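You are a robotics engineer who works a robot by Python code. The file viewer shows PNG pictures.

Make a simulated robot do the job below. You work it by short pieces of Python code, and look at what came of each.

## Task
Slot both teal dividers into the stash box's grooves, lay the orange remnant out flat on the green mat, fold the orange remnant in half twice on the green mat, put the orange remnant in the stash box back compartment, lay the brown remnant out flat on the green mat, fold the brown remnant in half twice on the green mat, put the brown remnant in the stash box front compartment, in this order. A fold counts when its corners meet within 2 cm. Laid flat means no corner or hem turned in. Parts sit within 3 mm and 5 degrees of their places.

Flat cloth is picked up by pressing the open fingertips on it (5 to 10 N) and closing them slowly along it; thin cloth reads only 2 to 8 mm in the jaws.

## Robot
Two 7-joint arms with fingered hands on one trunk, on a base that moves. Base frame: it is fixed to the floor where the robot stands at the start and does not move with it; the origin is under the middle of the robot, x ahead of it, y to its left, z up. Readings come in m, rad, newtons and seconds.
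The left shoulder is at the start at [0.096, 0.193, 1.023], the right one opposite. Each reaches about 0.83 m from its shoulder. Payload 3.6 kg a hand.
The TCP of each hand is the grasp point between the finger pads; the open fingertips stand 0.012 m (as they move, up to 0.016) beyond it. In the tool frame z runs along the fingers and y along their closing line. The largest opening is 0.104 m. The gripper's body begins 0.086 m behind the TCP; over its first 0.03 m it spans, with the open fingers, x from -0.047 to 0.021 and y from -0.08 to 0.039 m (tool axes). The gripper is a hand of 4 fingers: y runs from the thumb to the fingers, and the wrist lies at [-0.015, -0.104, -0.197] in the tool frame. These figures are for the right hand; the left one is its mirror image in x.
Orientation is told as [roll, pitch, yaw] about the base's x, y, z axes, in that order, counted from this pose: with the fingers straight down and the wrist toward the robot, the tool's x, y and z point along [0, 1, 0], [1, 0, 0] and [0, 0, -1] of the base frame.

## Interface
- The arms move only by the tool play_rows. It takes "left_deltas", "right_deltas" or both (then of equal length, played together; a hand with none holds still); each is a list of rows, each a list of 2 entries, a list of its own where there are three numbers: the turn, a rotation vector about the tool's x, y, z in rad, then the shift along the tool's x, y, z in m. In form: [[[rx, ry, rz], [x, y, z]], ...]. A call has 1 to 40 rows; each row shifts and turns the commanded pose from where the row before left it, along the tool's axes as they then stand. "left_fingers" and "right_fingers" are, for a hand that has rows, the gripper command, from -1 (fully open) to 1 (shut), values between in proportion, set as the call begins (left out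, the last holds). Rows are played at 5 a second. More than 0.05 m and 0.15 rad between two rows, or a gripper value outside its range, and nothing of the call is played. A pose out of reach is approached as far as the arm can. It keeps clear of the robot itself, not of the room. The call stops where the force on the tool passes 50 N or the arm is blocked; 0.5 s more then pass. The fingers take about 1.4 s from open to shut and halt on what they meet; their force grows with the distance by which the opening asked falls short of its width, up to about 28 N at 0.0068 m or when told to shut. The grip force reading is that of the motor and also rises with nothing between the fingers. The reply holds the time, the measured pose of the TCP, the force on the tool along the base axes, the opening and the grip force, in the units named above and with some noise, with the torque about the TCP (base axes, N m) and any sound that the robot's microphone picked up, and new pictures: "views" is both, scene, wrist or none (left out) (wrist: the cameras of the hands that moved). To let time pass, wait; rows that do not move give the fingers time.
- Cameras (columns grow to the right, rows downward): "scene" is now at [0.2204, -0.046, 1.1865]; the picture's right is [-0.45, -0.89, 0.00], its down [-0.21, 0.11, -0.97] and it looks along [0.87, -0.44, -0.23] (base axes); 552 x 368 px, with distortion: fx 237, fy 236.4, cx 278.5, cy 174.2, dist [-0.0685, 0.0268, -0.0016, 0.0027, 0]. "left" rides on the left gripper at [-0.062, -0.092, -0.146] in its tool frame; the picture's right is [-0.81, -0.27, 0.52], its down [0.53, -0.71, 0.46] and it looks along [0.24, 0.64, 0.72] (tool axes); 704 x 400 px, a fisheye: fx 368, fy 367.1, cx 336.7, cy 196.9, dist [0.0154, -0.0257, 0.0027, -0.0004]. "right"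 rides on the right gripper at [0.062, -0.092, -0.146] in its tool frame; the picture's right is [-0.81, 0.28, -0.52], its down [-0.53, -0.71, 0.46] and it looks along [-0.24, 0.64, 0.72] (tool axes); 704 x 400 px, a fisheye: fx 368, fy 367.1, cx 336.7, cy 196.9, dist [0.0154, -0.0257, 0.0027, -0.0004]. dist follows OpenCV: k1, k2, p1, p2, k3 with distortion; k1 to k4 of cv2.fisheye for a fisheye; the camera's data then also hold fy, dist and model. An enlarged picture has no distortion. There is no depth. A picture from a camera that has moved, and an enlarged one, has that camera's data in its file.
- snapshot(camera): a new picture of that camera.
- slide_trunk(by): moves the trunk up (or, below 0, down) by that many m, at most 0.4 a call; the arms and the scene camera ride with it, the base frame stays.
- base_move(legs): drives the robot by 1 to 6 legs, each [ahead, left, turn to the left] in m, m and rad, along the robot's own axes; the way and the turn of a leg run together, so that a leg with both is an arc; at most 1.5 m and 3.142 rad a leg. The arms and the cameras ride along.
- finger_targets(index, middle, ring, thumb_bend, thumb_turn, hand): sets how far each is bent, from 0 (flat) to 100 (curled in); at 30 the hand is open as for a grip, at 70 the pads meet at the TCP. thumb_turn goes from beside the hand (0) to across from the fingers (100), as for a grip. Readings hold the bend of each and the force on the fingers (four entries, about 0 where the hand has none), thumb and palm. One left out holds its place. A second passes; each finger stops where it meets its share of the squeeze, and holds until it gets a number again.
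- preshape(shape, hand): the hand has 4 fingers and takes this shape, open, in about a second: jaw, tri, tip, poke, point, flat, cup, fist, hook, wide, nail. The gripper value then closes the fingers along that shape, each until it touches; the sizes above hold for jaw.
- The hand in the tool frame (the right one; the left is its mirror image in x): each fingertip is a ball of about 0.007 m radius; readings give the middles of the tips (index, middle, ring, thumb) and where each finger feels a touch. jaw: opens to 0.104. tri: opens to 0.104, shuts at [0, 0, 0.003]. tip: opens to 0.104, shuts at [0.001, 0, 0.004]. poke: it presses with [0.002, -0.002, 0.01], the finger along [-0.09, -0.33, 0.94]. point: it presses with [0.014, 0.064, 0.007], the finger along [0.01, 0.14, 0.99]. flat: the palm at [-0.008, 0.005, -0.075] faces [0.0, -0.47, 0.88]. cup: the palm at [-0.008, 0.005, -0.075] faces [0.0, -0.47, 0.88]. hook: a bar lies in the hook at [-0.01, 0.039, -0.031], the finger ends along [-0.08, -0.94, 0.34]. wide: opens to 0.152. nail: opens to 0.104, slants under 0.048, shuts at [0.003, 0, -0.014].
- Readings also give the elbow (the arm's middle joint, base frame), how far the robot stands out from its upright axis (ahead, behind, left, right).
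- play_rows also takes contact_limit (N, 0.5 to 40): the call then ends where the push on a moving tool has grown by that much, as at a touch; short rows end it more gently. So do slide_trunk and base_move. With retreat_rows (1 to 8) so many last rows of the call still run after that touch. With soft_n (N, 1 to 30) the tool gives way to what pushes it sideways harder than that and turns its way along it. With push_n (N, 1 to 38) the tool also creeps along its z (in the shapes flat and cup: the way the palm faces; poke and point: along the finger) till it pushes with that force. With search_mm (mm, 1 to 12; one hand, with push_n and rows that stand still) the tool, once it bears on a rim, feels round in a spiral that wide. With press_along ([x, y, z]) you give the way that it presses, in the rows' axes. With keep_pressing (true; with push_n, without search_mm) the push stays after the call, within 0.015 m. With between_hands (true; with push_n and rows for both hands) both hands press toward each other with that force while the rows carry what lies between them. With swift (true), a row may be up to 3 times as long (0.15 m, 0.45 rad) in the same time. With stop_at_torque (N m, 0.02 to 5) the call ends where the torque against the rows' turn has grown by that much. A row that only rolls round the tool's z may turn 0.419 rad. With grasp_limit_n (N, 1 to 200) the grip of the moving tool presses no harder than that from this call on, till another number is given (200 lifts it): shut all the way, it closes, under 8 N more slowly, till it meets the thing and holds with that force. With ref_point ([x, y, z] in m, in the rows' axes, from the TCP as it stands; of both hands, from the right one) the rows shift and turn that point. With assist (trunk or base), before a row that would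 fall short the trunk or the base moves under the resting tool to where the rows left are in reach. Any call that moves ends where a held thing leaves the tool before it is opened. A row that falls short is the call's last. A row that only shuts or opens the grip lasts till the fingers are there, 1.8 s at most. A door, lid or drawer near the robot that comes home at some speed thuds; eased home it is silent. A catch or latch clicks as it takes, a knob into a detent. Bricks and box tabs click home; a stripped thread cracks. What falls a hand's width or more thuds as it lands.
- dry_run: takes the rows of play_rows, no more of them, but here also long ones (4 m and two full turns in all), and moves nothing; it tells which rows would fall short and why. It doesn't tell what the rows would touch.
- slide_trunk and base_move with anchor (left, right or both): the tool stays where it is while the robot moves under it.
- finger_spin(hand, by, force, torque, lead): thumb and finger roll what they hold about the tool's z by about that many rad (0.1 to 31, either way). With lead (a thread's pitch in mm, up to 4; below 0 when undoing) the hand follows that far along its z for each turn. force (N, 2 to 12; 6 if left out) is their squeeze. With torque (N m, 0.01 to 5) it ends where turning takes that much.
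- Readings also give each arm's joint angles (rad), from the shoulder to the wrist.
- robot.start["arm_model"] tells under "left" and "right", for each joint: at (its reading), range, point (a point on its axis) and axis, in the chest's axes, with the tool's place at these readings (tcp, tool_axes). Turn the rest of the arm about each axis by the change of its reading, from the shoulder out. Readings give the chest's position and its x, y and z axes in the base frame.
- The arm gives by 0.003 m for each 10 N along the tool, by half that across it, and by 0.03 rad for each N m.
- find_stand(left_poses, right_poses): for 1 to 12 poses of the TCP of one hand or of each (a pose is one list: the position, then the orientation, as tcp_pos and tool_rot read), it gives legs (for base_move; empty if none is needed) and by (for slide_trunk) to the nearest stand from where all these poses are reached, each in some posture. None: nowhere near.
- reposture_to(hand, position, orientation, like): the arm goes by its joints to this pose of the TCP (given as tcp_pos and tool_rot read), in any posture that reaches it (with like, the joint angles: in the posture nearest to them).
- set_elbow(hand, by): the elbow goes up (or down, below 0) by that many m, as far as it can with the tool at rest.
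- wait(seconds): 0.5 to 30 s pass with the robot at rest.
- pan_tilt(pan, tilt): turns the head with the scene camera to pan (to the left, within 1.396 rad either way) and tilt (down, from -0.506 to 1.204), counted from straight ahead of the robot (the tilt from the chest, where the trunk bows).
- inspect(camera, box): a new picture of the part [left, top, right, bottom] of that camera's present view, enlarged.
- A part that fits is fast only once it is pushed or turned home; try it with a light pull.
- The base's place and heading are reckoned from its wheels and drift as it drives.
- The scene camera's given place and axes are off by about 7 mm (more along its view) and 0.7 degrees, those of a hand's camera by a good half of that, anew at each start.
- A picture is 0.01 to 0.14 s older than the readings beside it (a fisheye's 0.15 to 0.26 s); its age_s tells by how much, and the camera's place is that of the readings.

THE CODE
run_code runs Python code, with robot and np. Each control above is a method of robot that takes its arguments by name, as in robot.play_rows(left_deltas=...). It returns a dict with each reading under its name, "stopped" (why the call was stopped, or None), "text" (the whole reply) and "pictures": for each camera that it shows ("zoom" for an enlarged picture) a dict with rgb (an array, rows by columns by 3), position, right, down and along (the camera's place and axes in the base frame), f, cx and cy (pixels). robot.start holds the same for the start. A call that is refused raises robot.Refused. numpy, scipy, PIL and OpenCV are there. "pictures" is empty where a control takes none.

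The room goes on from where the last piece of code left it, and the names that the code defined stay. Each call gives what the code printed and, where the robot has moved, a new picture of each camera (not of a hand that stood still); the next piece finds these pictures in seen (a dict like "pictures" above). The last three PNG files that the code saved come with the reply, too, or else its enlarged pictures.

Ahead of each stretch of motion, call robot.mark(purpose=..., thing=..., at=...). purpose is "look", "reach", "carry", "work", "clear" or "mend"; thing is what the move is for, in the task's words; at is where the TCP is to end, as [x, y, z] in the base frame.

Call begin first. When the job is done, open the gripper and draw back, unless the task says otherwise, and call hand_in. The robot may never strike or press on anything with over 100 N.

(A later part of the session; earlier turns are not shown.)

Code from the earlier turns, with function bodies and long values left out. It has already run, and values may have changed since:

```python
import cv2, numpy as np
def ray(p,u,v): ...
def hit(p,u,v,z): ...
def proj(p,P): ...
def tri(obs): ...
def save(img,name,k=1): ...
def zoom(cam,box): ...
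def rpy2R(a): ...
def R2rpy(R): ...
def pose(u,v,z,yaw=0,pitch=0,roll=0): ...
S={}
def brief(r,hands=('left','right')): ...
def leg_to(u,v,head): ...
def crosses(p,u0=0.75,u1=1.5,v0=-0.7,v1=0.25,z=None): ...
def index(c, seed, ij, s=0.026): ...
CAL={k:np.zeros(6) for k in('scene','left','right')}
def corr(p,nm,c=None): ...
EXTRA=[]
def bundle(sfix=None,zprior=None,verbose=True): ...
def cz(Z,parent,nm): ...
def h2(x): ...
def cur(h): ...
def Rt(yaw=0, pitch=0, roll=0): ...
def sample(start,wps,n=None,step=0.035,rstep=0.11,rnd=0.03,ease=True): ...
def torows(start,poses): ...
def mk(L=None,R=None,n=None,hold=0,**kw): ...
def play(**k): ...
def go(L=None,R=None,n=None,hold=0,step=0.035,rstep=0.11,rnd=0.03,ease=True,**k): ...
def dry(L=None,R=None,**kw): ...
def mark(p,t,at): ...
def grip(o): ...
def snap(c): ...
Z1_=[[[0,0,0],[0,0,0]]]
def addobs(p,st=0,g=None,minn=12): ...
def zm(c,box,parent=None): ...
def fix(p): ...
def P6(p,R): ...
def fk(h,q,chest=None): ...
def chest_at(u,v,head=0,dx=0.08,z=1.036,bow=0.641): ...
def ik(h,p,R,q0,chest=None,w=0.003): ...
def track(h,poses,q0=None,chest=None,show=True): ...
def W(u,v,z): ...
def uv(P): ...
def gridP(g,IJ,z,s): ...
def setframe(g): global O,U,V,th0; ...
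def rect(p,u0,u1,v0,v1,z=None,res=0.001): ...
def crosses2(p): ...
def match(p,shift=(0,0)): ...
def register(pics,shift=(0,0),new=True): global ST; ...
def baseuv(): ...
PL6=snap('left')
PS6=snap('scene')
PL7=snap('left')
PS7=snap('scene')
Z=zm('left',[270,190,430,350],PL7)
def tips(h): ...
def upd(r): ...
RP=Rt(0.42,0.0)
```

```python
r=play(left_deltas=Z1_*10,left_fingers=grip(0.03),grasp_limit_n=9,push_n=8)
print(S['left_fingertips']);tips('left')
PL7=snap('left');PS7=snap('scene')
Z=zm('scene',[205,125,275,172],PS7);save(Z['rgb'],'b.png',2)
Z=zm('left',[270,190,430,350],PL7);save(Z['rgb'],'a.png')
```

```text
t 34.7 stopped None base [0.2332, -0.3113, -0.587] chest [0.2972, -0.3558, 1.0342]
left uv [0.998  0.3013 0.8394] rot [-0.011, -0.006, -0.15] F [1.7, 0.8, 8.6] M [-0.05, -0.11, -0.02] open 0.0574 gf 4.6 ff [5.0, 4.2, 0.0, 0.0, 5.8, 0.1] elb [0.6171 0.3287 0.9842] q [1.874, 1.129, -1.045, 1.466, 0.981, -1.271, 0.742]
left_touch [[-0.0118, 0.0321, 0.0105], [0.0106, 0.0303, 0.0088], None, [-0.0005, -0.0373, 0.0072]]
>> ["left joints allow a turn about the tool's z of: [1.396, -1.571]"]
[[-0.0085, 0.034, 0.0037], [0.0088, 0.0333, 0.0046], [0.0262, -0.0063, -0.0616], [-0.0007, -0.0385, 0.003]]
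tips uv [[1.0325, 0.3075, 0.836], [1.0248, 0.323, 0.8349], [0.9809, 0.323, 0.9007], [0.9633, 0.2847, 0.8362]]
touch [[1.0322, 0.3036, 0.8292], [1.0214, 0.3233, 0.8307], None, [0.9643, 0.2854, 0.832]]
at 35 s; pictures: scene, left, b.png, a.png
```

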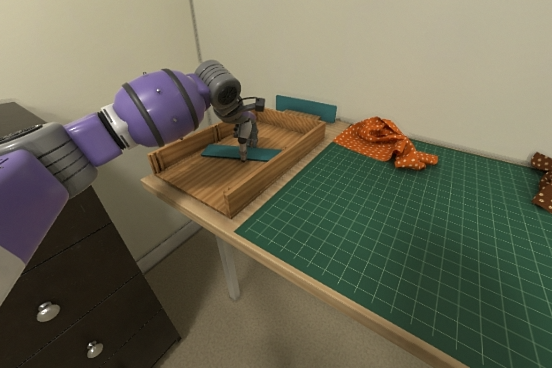

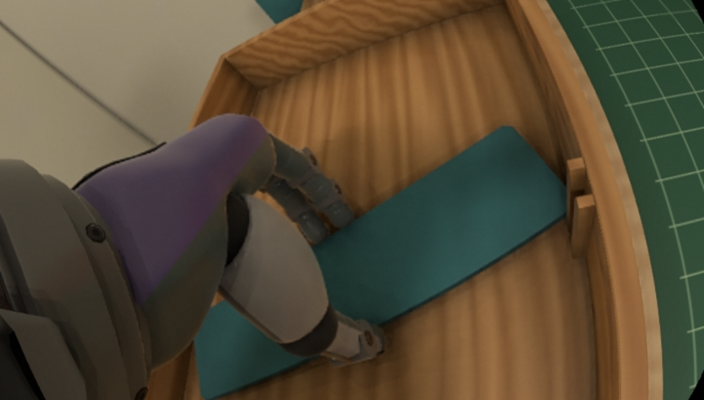

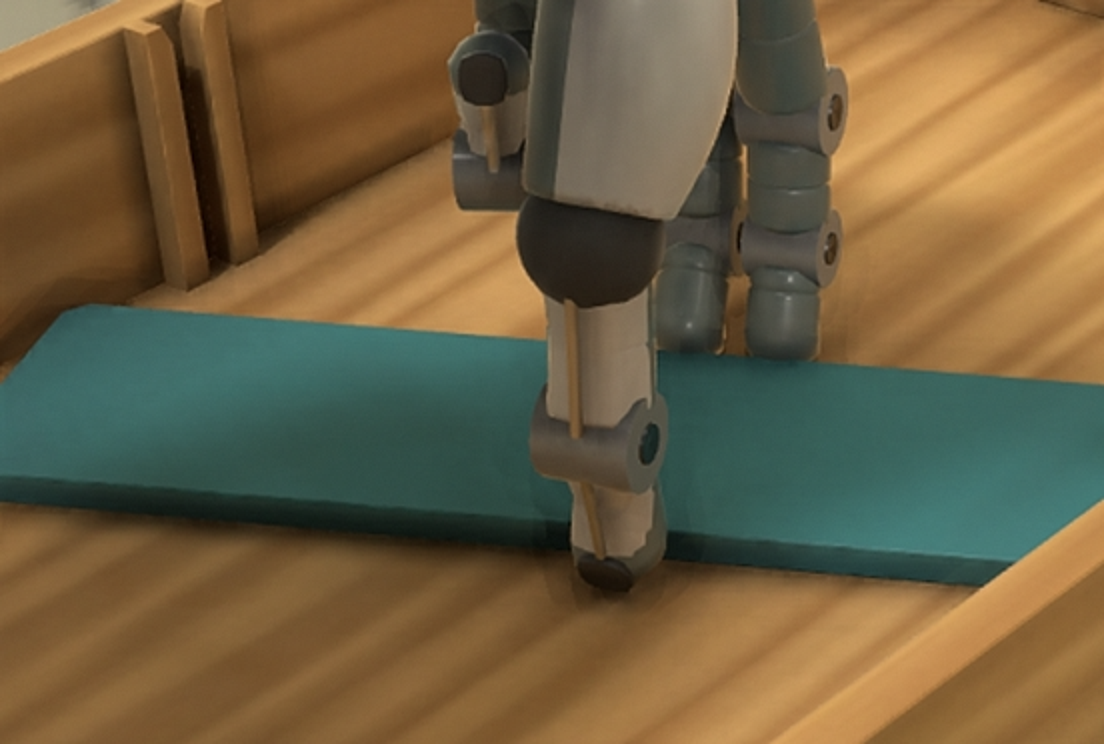

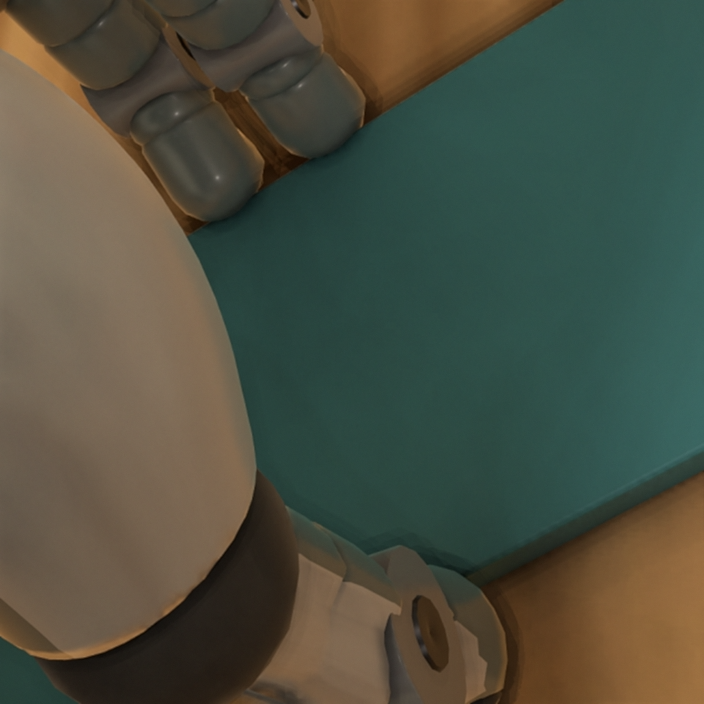

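```python
r=go(L=[(W(0.998,0.301,0.853),Rt(0.44,0.0))],n=7,hold=3)
print(S['left_fingertips']);tips('left')
PL8=snap('left');PS8=snap('scene')
Z=zm('scene',[195,120,290,180],PS8);save(Z['rgb'],'b.png',2)
Z=zm('left',[270,190,430,350],PL8);save(Z['rgb'],'a.png')
```

```text
t 36.7 stopped stopped in row 8 (left hand): the held thing left the tool; the commanded pose is now the measured one base [0.2332, -0.3113, -0.587] chest [0.2978, -0.3559, 1.0341]
left uv [0.9977 0.3005 0.8467] rot [0.008, 0.011, -0.134] F [-0.2, 0.4, -0.5] M [0.03, -0.01, 0.0] open 0.0295 gf 9.0 ff [0.0, 0.0, 0.0, 0.0, 0.0, 0.0] elb [0.6214 0.323  0.9897] q [1.897, 1.112, -1.042, 1.459, 0.97, -1.325, 0.744]
>> ["left joints allow a turn about the tool's z of: [1.396, -1.571]", 'stopped in row 8 (left hand): the held thing left the tool; the commanded pose is now the measured one']
[[-0.0076, 0.0199, 0.0027], [0.0093, 0.021, 0.0032], [0.0251, -0.0068, -0.0574], [-0.0004, -0.0201, 0.0022]]
tips uv [[1.0189, 0.3021, 0.8437], [1.0127, 0.3178, 0.8433], [0.9816, 0.3201, 0.9044], [0.9797, 0.2915, 0.8447]]
at 37 s; pictures: scene, left, b.png, a.png
```

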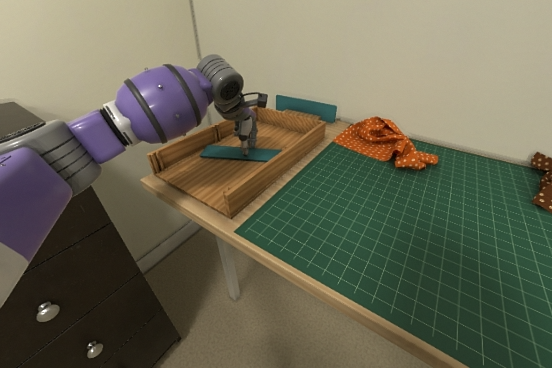

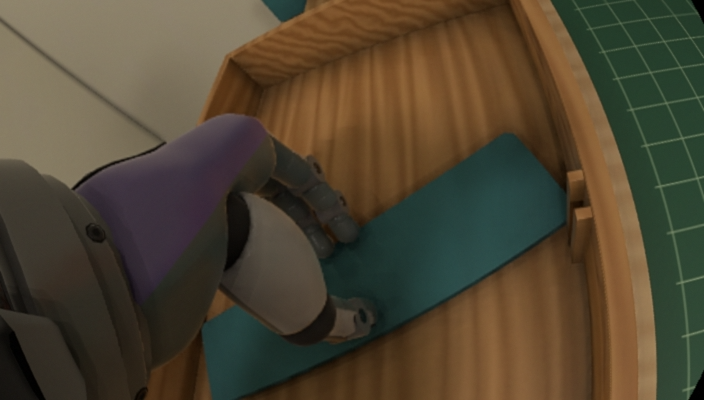

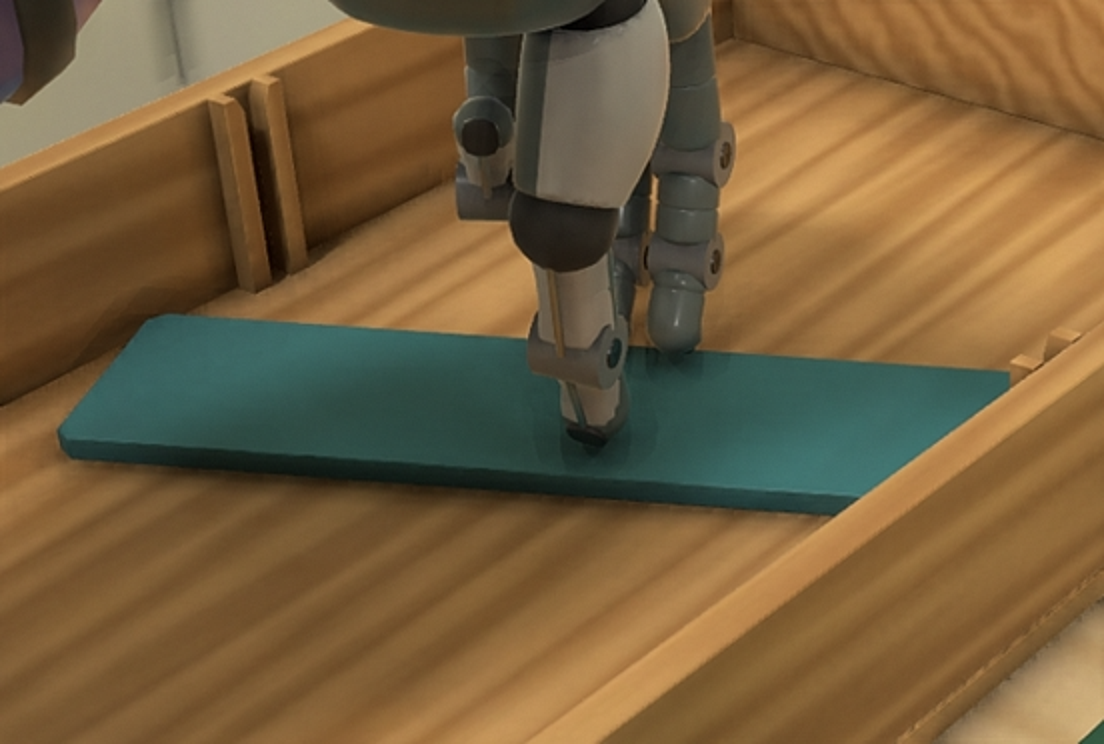

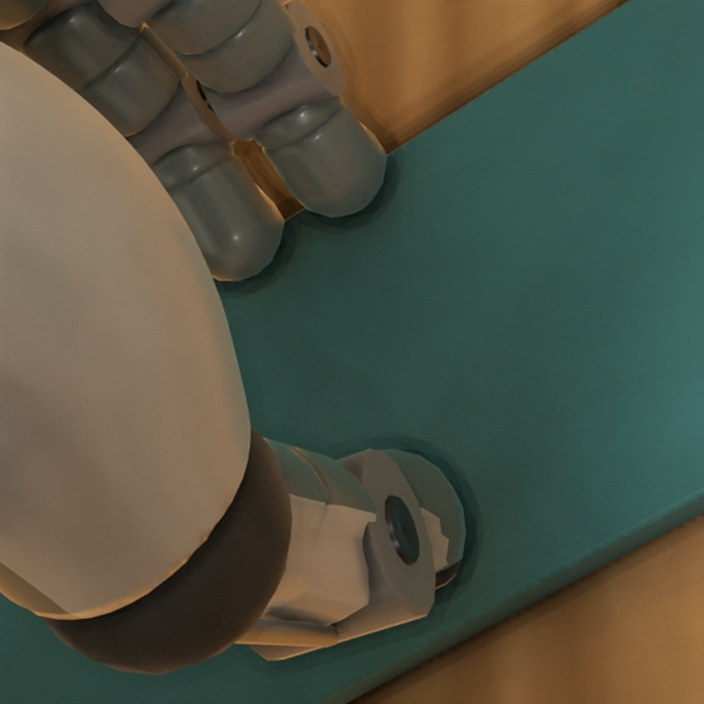

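```python
EXTRA.clear()
C,z,s_,G_=bundle(zprior=(0.8198,0.0007),verbose=False);print(z,s_,C)
CAL.update(C);ZT=z;s=s_;GS=list(G_);GREF=G_[0].copy();setframe(GS[-1])
PL8=fix(PL8);PS8=fix(PS8)
save(rect(PL8,0.88,1.12,0.15,0.45,z=0.834,res=0.0003),'a.png')
save(rect(PS8,0.72,1.12,0.1,0.5,z=0.828,res=0.0005),'b.png')
def trailer(g0,phi,pts,Lt=0.17,n=200):
    g0=np.array(g0); e=g0+Lt*np.array([np.sin(phi),-np.cos(phi)]); P=np.vstack([g0,pts]); cs=np.r_[0,np.cumsum(np.linalg.norm(np.diff(P,axis=0),axis=1))]; out=[]
    for t in np.linspace(0,cs[-1],n):
        g=np.array([np.interp(t,cs,P[:,k]) for k in(0,1)]); d=e-g; d/=np.linalg.norm(d); e=g+Lt*d
        out.append((g,np.arctan2(d[0],-d[1]),e))
    return out
T=trailer((0.971,0.355),0.44,[(0.92,0.358),(0.85,0.335),(0.75,0.28)])
for g,ph,e in T[::20]+T[-1:]: print(g,round(ph,2),e)
wp=[(W(*g,0.84),Rt(ph)) for g,ph,e in T[::20]+T[-1:]]
dry(L=wp+[(W(0.775,0.28,0.832),Rt(1.57)),(W(0.775,0.28,0.95),Rt(1.57))],step=0.045,rstep=0.14)
track('left',wp[::2]+[(W(0.775,0.28,0.832),Rt(1.57)),(W(0.775,0.28,0.95),Rt(1.57))])
```

```text
0.8195521014950571 0.025548822342269902 {'scene': array([-0.0007, -0.0022,  0.0045, -0.0082,  0.0037, -0.0015]), 'left': array([-0.002 , -0.0033, -0.009 ,  0.001 ,  0.0019, -0.0039]), 'right': array([-0.0009,  0.0017, -0.    , -0.0007,  0.0029,  0.0048])}
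[0.971 0.355] 0.44 [1.0434 0.2012]
[0.947  0.3564] 0.56 [1.0373 0.2123]
[0.9231 0.3578] 0.67 [1.0286 0.2245]
[0.9001 0.3515] 0.79 [1.0215 0.2324]
[0.8773 0.344 ] 0.92 [1.0121 0.2404]
[0.8545 0.3365] 1.03 [1.     0.2486]
[0.8331 0.3257] 1.14 [0.9877 0.2551]
[0.8121 0.3141] 1.25 [0.9734 0.2606]
[0.791  0.3026] 1.35 [0.9569 0.2651]
[0.77  0.291] 1.44 [0.9385 0.2684]
[0.75 0.28] 1.51 [0.9197 0.2701]
every row is in reach
left fingertips at the last pose, as now bent (base frame): [[0.819, -0.176, 0.947], [0.804, -0.167, 0.947], [0.776, -0.181, 1.007], [0.791, -0.204, 0.948]]
[0.971 0.355 0.84 ] err 0.0000 elbow [0.585 0.345 0.992] [ 1.84  1.25 -1.03  1.45  1.05 -1.22  0.65]
[0.923 0.358 0.84 ] err 0.0000 elbow [0.55  0.359 1.001] [ 1.8   1.37 -1.04  1.68  0.97 -1.33  0.99]
[0.877 0.344 0.84 ] err 0.0000 elbow [0.53  0.365 1.008] [ 1.78  1.44 -1.05  1.88  0.92 -1.52  1.33]
[0.833 0.326 0.84 ] err 0.0000 elbow [0.519 0.367 1.013] [ 1.77  1.48 -1.06  2.05  0.93 -1.72  1.63]
[0.791 0.303 0.84 ] err 0.0000 elbow [0.516 0.368 1.014] [ 1.77  1.49 -1.05  2.19  0.98 -1.92  1.92]
[0.75 0.28 0.84] err 0.0013 elbow [0.511 0.368 1.031] [ 2.65  1.51 -1.97  2.32  1.12 -2.01  2.21]
[0.775 0.28  0.832] err 0.0000 elbow [0.539 0.362 1.041] [ 2.62  1.41 -1.98  2.22  1.14 -1.98  2.28]
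[0.775 0.28  0.95 ] err 0.0440 elbow [0.531 0.361 1.067] [ 2.97  1.4  -2.01  2.11  1.29 -2.01  2.06]
at 37 s; pictures: scene, a.png, b.png
```

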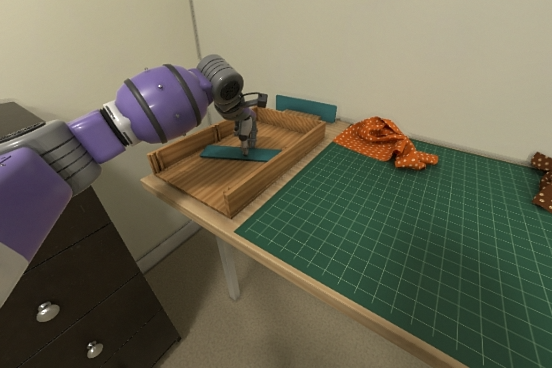

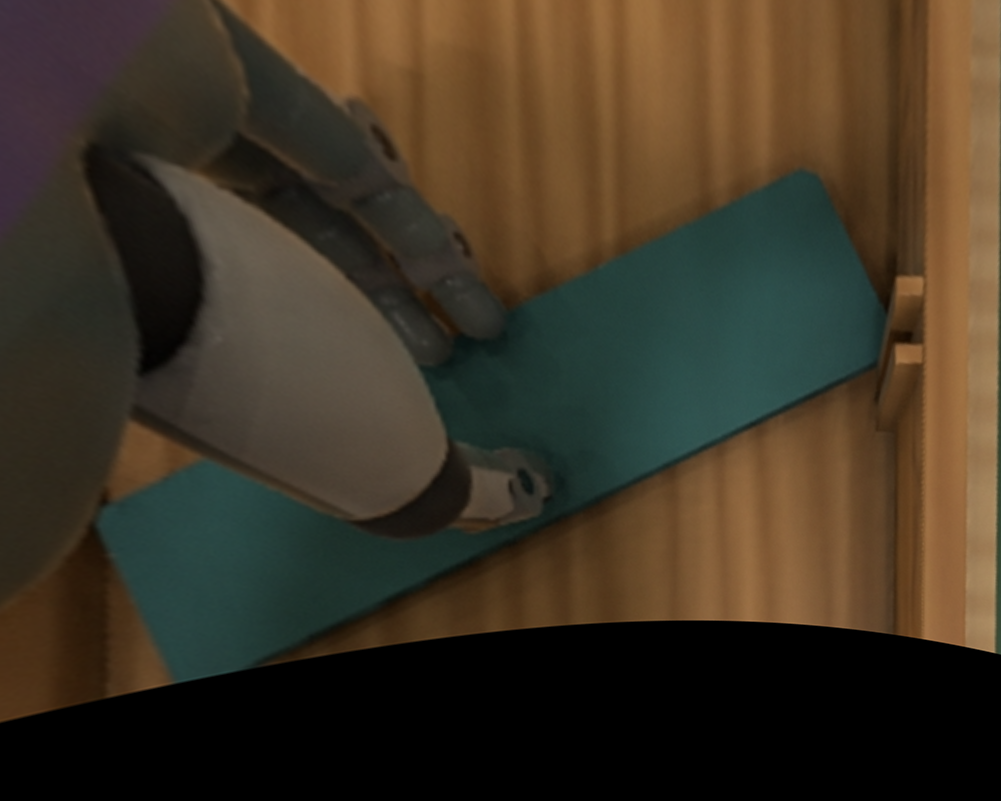

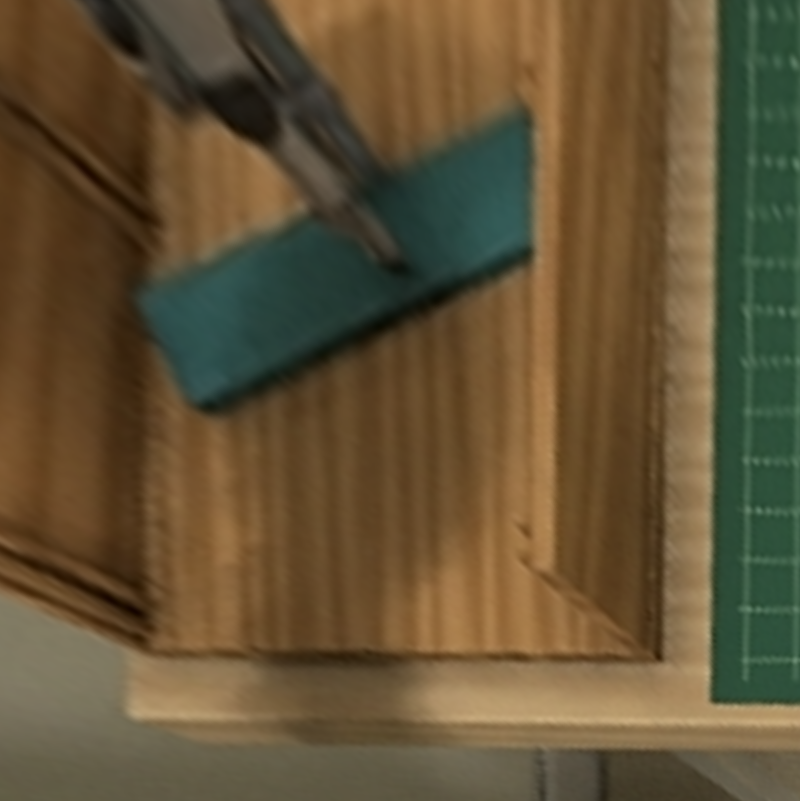

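```python
mark('mend','teal divider',W(0.85,0.333,0.84))
RP=Rt(0.446,0.005)
r=go(L=[(W(0.99,0.312,0.856),RP),(W(0.965,0.3546,0.856),RP),(W(0.965,0.3546,0.848),RP)],n=7,rnd=0.006,left_fingers=grip(0.076))
r=go(L=[(W(0.965,0.3546,0.8385),RP)],n=4,ease=False,contact_limit=3)
tips('left')
r=play(left_deltas=Z1_*6,left_fingers=grip(0.05),grasp_limit_n=3,push_n=2)
tips('left')
T=trailer((0.965,0.3546),0.446,[(0.92,0.356),(0.85,0.333)])
wp=[(W(*g,S['left_tcp_pos'][2]),Rt(ph,0.005)) for g,ph,e in T[20::20]+T[-1:]]
r=go(L=wp,n=16,rnd=0.005,push_n=2)
tips('left')
PL9=snap('left');PS9=snap('scene')
save(rect(PL9,0.72,1.12,0.1,0.5,z=0.834,res=0.0005),'a.png')
```

```text
t 38.5 stopped None base [0.2332, -0.3113, -0.587] chest [0.2978, -0.3559, 1.0341]
left uv [0.9652 0.3551 0.8486] rot [0.001, -0.007, -0.13] F [-0.6, 0.3, 0.1] M [-0.01, -0.01, 0.01] open 0.0768 gf 0.0 ff [0.0, 0.0, 0.1, 0.0, 0.0, 0.0] elb [0.5801 0.3473 0.9947] q [1.834, 1.264, -1.002, 1.485, 1.049, -1.239, 0.658]
>> ["left joints allow a turn about the tool's z of: [1.396, -1.745]"]
t 40.2 stopped stopped in row 4 (left hand): the force on the tool changed by as much as was asked; the commanded pose now lies on the row's line, as far along as the tool got base [0.2332, -0.3113, -0.587] chest [0.2977, -0.3559, 1.0341]
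left uv [0.965  0.3546 0.8388] rot [0.004, -0.007, -0.132] F [0.2, 0.1, 0.5] M [-0.02, -0.01, -0.04] open 0.0768 gf 0.1 ff [0.0, 0.7, 0.0, 0.1, 0.0, 0.0] elb [0.5786 0.3487 0.992 ] q [1.813, 1.267, -1.004, 1.491, 1.042, -1.22, 0.67]
left_touch [None, [0.0129, 0.0462, 0.0118], None, None]
>> ["left joints allow a turn about the tool's z of: [1.396, -1.745]", "stopped in row 4 (left hand): the force on the tool changed by as much as was asked; the commanded pose now lies on the row's line, as far along as the tool got"]
tips uv [[1.0096, 0.3659, 0.8351], [1.0024, 0.3821, 0.8355], [0.9477, 0.3735, 0.8951], [0.9232, 0.3347, 0.835]]
touch [None, [1.0013, 0.3861, 0.8274], None, None]
t 42.2 stopped None base [0.2332, -0.3113, -0.587] chest [0.2977, -0.3559, 1.0341]
left uv [0.9647 0.3545 0.8393] rot [0.004, -0.003, -0.128] F [0.3, -0.3, 1.1] M [0.0, -0.03, 0.03] open 0.0587 gf 3.0 ff [0.8, 1.6, 0.0, 0.0, 1.8, 0.1] elb [0.5794 0.3448 0.9912] q [1.813, 1.267, -1.004, 1.489, 1.044, -1.222, 0.668]
left_touch [[-0.0087, 0.031, 0.0058], [0.0088, 0.0308, 0.0058], None, [-0.0001, -0.0318, 0.0063]]
>> ["left joints allow a turn about the tool's z of: [1.396, -1.745]"]
tips uv [[1.0002, 0.3618, 0.835], [0.9939, 0.3778, 0.8359], [0.9481, 0.3732, 0.8996], [0.9314, 0.3388, 0.8353]]
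touch [[0.9965, 0.3601, 0.8336], [0.9887, 0.3758, 0.8336], None, [0.9361, 0.3407, 0.8329]]
t 45.8 stopped None base [0.2332, -0.3113, -0.587] chest [0.2976, -0.3559, 1.0342]
left uv [0.8501 0.3337 0.8402] rot [-0.004, -0.009, 0.456] F [0.5, -1.7, 2.8] M [-0.02, 0.0, 0.0] open 0.0585 gf 2.6 ff [1.2, 2.0, 0.0, 0.1, 2.9, 0.0] elb [0.517  0.3679 1.0101] q [1.709, 1.482, -0.988, 1.998, 0.909, -1.625, 1.499]
left_touch [[-0.0085, 0.0306, 0.0074], [0.0092, 0.0314, 0.0053], None, [-0.0009, -0.0328, 0.0072]]
>> ["left joints allow a turn about the tool's z of: [3.84, -0.524]"]
tips uv [[0.8761, 0.3602, 0.8369], [0.8617, 0.3693, 0.8373], [0.8252, 0.34, 0.9002], [0.8326, 0.3022, 0.8369]]
touch [[0.8732, 0.3556, 0.8331], [0.8584, 0.3654, 0.8351], None, [0.834, 0.3051, 0.8327]]
at 46 s; pictures: scene, left, a.png
```

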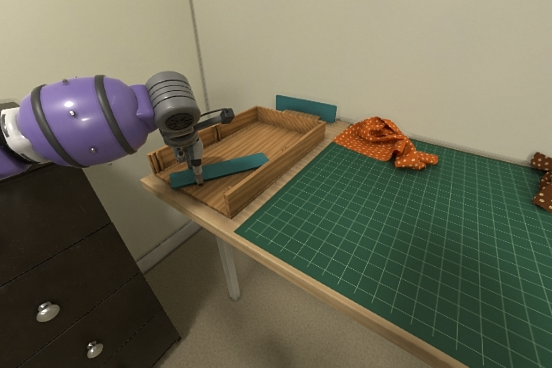

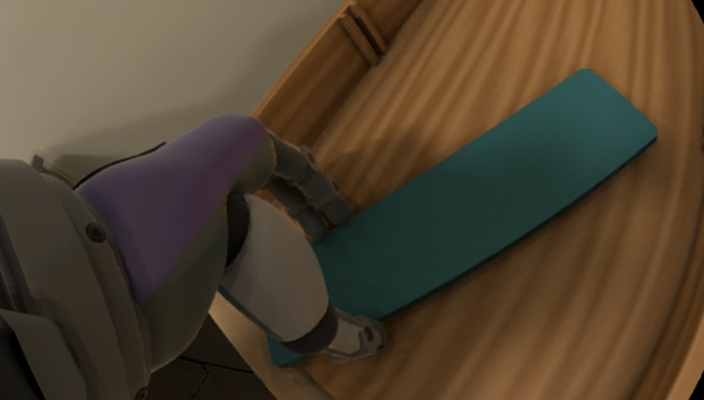

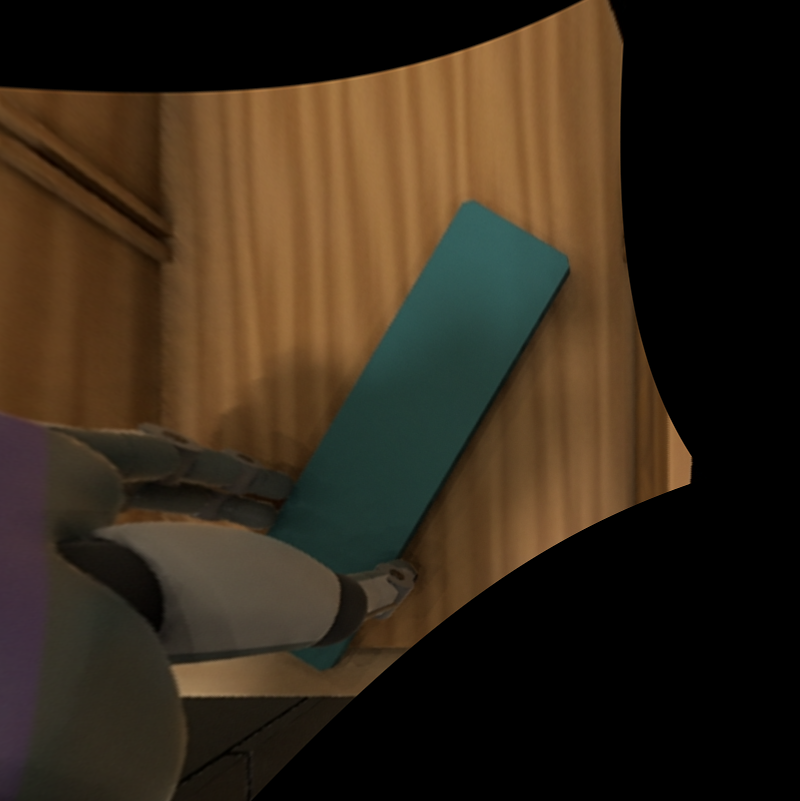

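```python
mark('mend','teal divider',W(0.748,0.28,0.84))
T=trailer((0.850,0.3337),1.032,[(0.748,0.277)],Lt=0.175)
print(T[-1])
wp=[(W(*g,0.8400),Rt(ph,0.005)) for g,ph,e in T[20::20]+T[-1:]]
r=go(L=wp,n=14,rnd=0.005)
tips('left')
PL9=snap('left');PS9=snap('scene')
save(rect(PL9,0.66,1.0,0.1,0.5,z=0.834,res=0.0005),'a.png')
Z=zm('scene',[130,130,290,237],PS9);save(Z['rgb'],'b.png',2)
```

```text
(array([0.748, 0.277]), np.float64(1.5021474274682585), array([0.9226, 0.265 ]))
t 49.3 stopped stopped in row 14 (left hand): the held thing left the tool; the commanded pose is now the measured one base [0.2332, -0.3113, -0.587] chest [0.298, -0.3555, 1.035]
left uv [0.7525 0.2768 0.8398] rot [0.002, -0.003, 0.913] F [-0.6, 0.5, 0.8] M [0.03, -0.01, 0.01] open 0.0487 gf 0.0 ff [0.6, 0.0, 0.0, 0.0, 0.0, 0.0] elb [0.5137 0.3652 1.0277] q [2.302, 1.504, -1.618, 2.328, 1.094, -2.021, 2.196]
left_touch [[-0.0094, 0.0319, 0.0106], None, None, None]
>> ["left joints allow a turn about the tool's z of: [4.887, 0.0]", 'stopped in row 14 (left hand): the held thing left the tool; the commanded pose is now the measured one']
tips uv [[0.7646, 0.308, 0.8359], [0.7464, 0.3088, 0.8368], [0.7273, 0.2726, 0.8944], [0.7502, 0.2447, 0.8369]]
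touch [[0.7645, 0.3079, 0.8293], None, None, None]
at 49 s; pictures: scene, left, a.png, b.png
```

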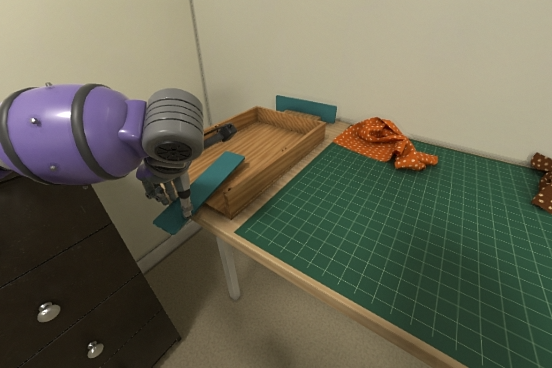

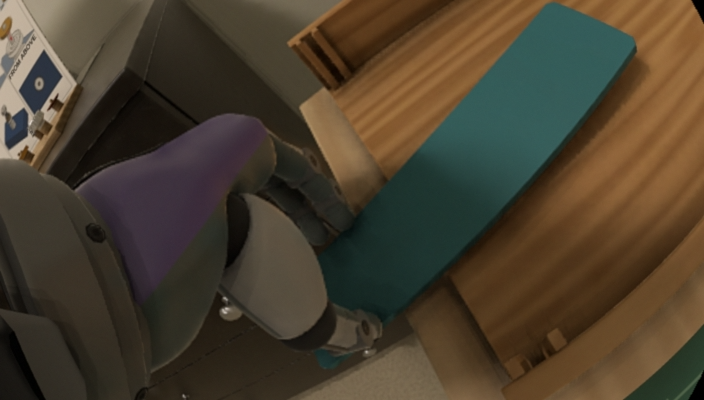

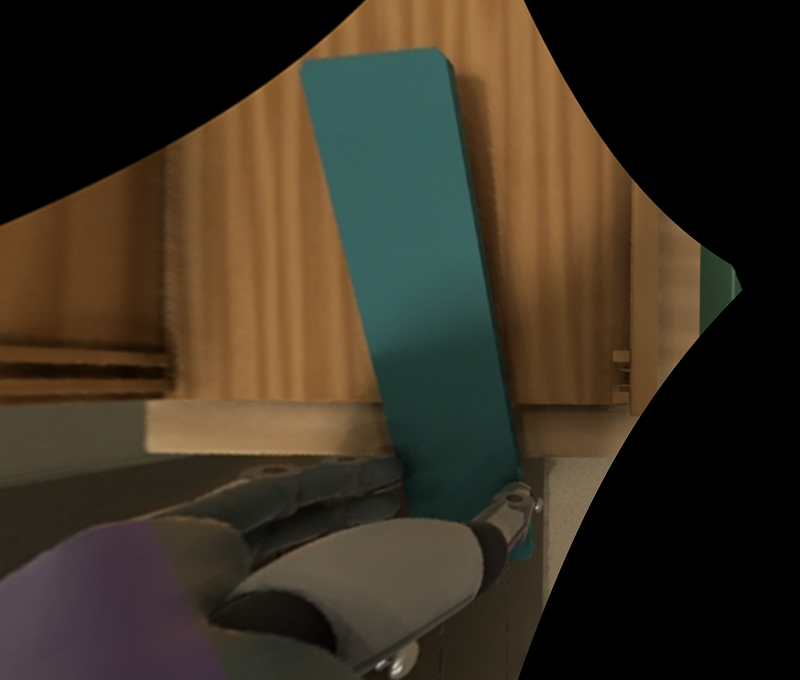

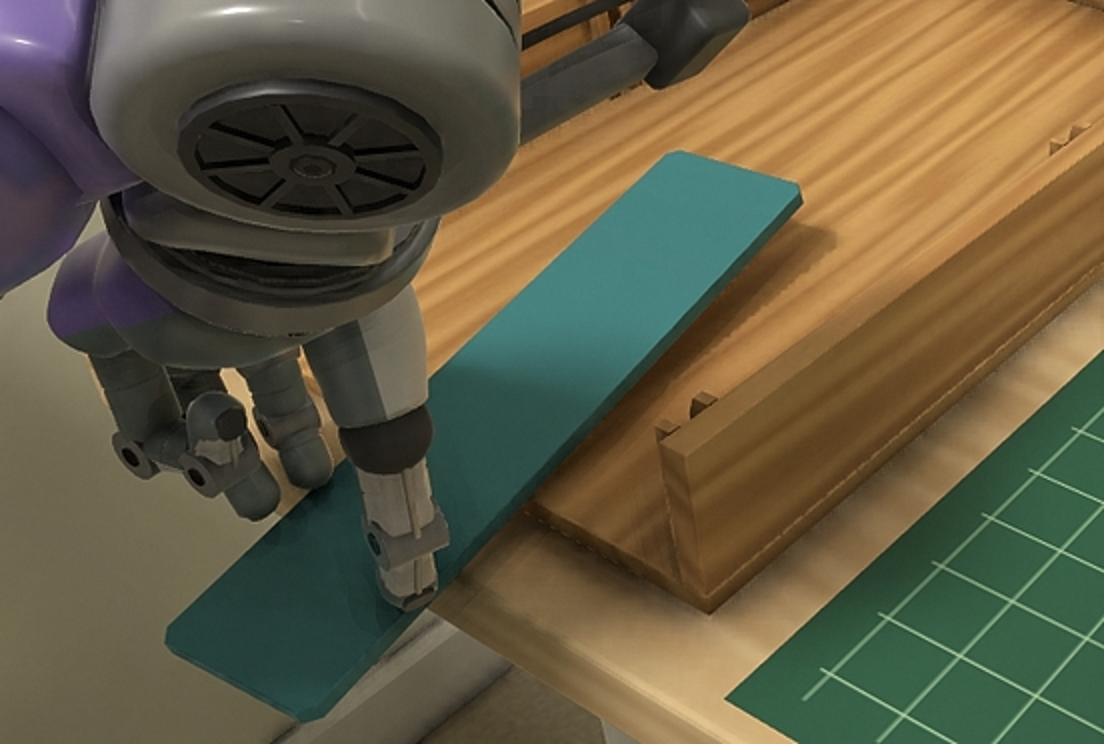

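```python
r=go(L=[(W(0.7525,0.2768,0.852),None)],n=6,hold=2)
PL9=snap('left');PS9=snap('scene')
save(rect(PL9,0.66,1.0,0.1,0.5,z=0.834,res=0.0005),'a.png')
Z=zm('scene',[130,130,290,237],PS9);save(Z['rgb'],'b.png',2)
save(rect(Z,0.66,1.0,0.1,0.5,z=0.834,res=0.0005),'c.png')
```

```text
t 51.1 stopped None base [0.2332, -0.3113, -0.587] chest [0.2978, -0.3555, 1.0351]
left uv [0.7529 0.2757 0.8511] rot [0.001, -0.003, 0.913] F [-0.2, 0.1, -0.1] M [0.01, -0.03, 0.04] open 0.0488 gf 0.0 ff [0.0, 0.0, 0.0, 0.1, 0.0, 0.0] elb [0.5139 0.363  1.0371] q [2.714, 1.496, -2.0, 2.323, 1.134, -2.019, 2.192]
>> ["left joints allow a turn about the tool's z of: [4.887, 0.0]"]
at 51 s; pictures: scene, left, a.png, b.png, c.png
```

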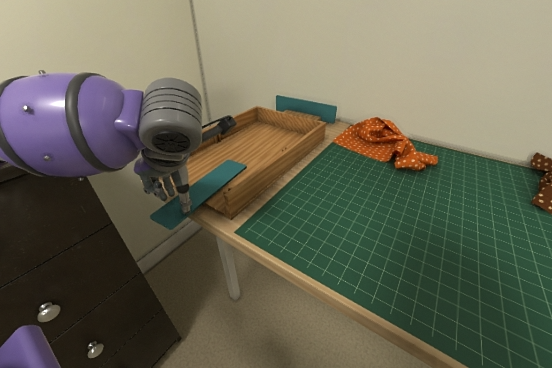

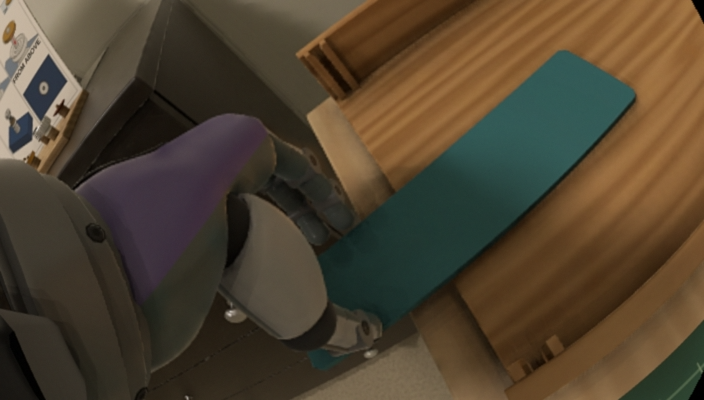

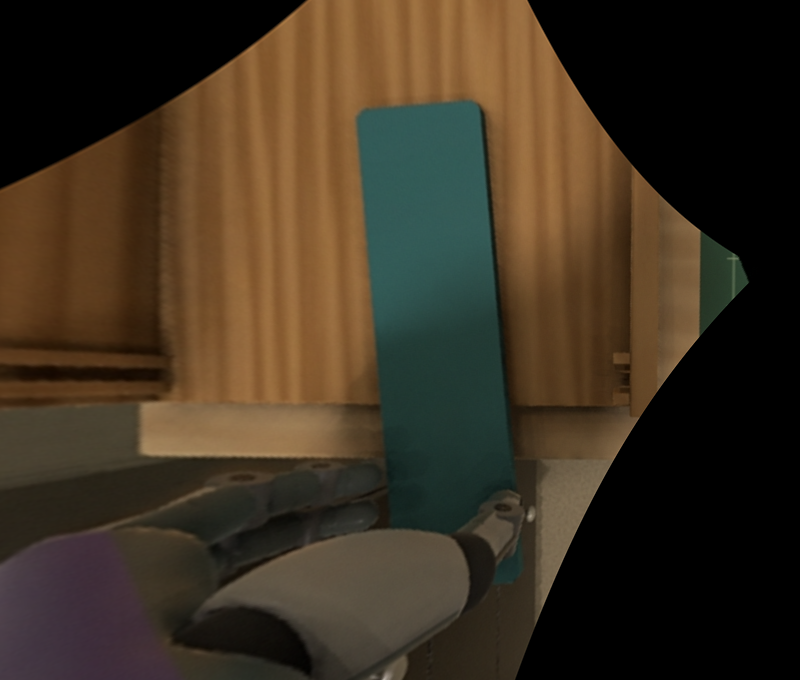

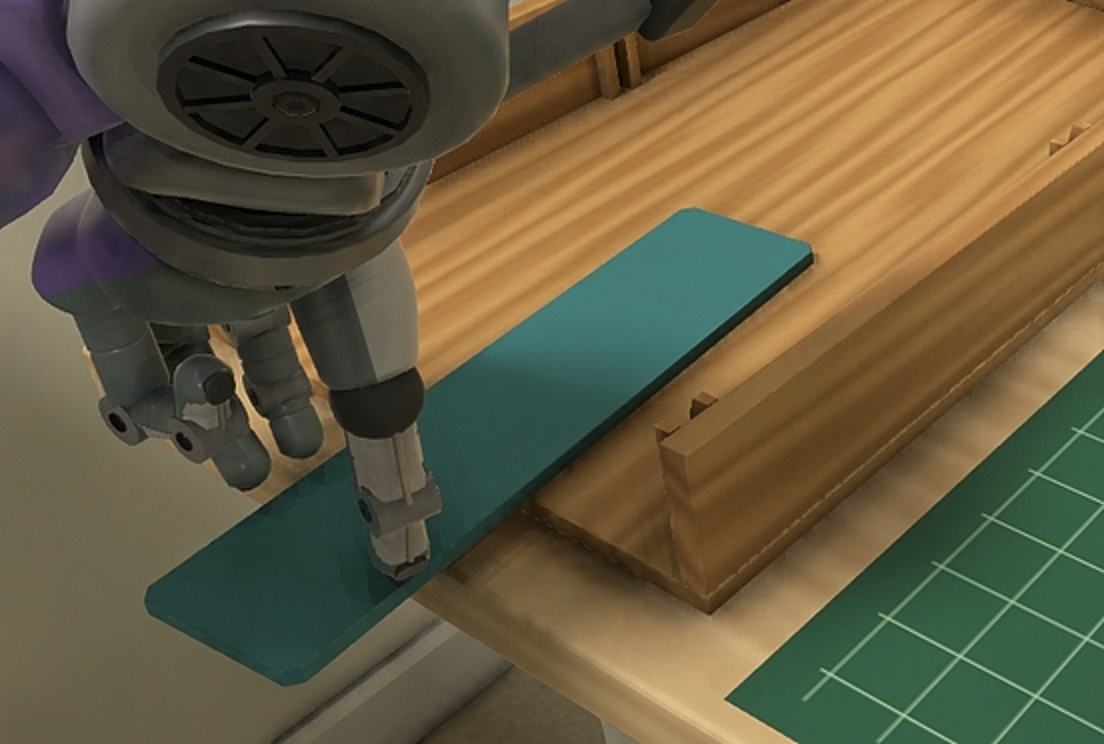

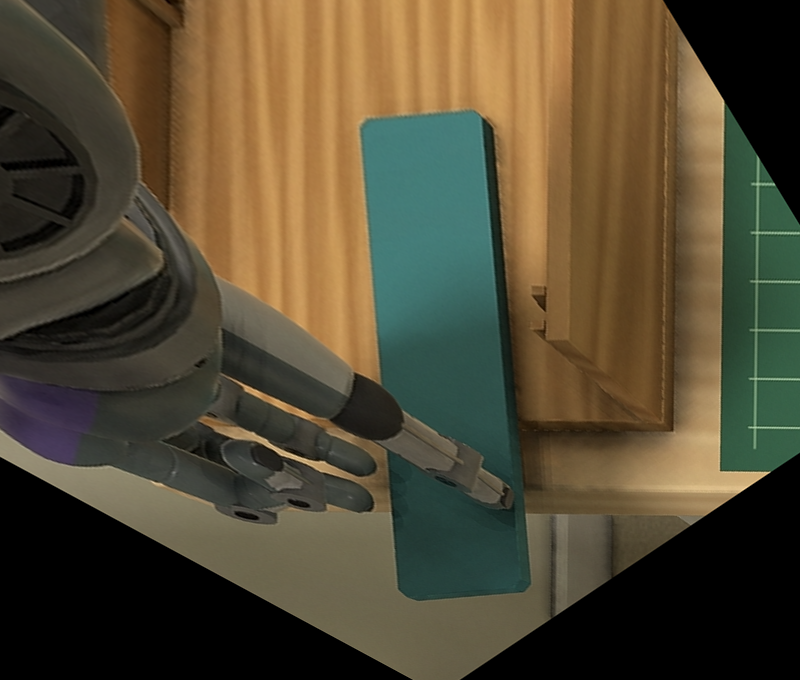

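```python
RP=Rt(1.62,0.005)
dry(L=[(W(0.77,0.2765,0.85),RP),(W(0.772,0.2765,0.8335),RP),(W(0.748,0.275,0.8335),RP),(W(0.78,0.277,0.8335),RP),(W(0.79,0.277,0.90),Rt(1.5)),(W(0.86,0.29,0.95),Rt(0.8,0.2))])
mark('mend','teal divider',W(0.78,0.277,0.8335))
r=go(L=[(W(0.768,0.2755,0.851),RP)],n=4,left_fingers=grip(0.078))
r=go(L=[(W(0.770,0.2755,0.8335),RP)],n=4,contact_limit=4)
tips('left')
r=play(left_deltas=Z1_*5,left_fingers=grip(0.045),grasp_limit_n=5)
tips('left')
PL9=snap('left');PS9=snap('scene')
save(rect(PL9,0.66,1.0,0.1,0.5,z=0.834,res=0.0005),'a.png')
Z=zm('scene',[130,150,250,230],PS9);save(Z['rgb'],'b.png',2)
```

```text
every row is in reach
left fingertips at the last pose, as now bent (base frame): [[0.912, -0.227, 0.952], [0.908, -0.21, 0.952], [0.856, -0.205, 1.002], [0.848, -0.233, 0.94]]
t 52.2 stopped None base [0.2332, -0.3113, -0.587] chest [0.2979, -0.3556, 1.0351]
left uv [0.7674 0.2768 0.8508] rot [0.001, -0.001, 1.048] F [-0.3, 0.3, -0.3] M [-0.02, 0.01, 0.01] open 0.0802 gf 0.0 ff [0.1, 0.0, 0.1, 0.0, 0.0, 0.1] elb [0.5421 0.3612 1.0552] q [2.805, 1.391, -2.128, 2.224, 1.22, -2.014, 2.339]
>> ["left joints allow a turn about the tool's z of: [5.061, -0.698]"]
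t 53.5 stopped None base [0.2332, -0.3113, -0.587] chest [0.298, -0.3564, 1.0333]
left uv [0.7702 0.2766 0.8334] rot [-0.003, -0.007, 1.046] F [1.2, 0.1, -1.2] M [-0.01, -0.01, 0.01] open 0.0802 gf 0.0 ff [0.0, 0.0, 0.1, 0.0, 0.0, 0.0] elb [0.5429 0.3603 1.0503] q [2.721, 1.389, -2.093, 2.224, 1.182, -1.99, 2.361]
>> ["left joints allow a turn about the tool's z of: [5.061, -0.698]"]
tips uv [[0.7779, 0.3229, 0.8299], [0.7601, 0.3219, 0.8287], [0.7454, 0.2688, 0.8879], [0.7726, 0.2293, 0.8305]]
t 55.4 stopped None base [0.2332, -0.3113, -0.587] chest [0.2981, -0.3564, 1.0333]
left uv [0.7702 0.2763 0.8338] rot [-0.003, -0.007, 1.046] F [-0.3, -0.3, 0.1] M [0.02, -0.01, 0.0] open 0.0586 gf 4.7 ff [2.7, 2.6, 0.0, 0.0, 4.9, 0.0] elb [0.5429 0.3603 1.0503] q [2.723, 1.389, -2.093, 2.225, 1.183, -1.99, 2.363]
left_touch [[-0.0084, 0.0298, 0.004], [0.0084, 0.0279, 0.0044], None, [-0.0003, -0.033, 0.0033]]
>> ["left joints allow a turn about the tool's z of: [5.061, -0.698]"]
tips uv [[0.7764, 0.312, 0.8298], [0.76, 0.3101, 0.8305], [0.7458, 0.2693, 0.8959], [0.7719, 0.2378, 0.8303]]
touch [[0.7772, 0.3065, 0.83], [0.7605, 0.3038, 0.8296], None, [0.7722, 0.2434, 0.8303]]
at 55 s; pictures: scene, left, a.png, b.png
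```

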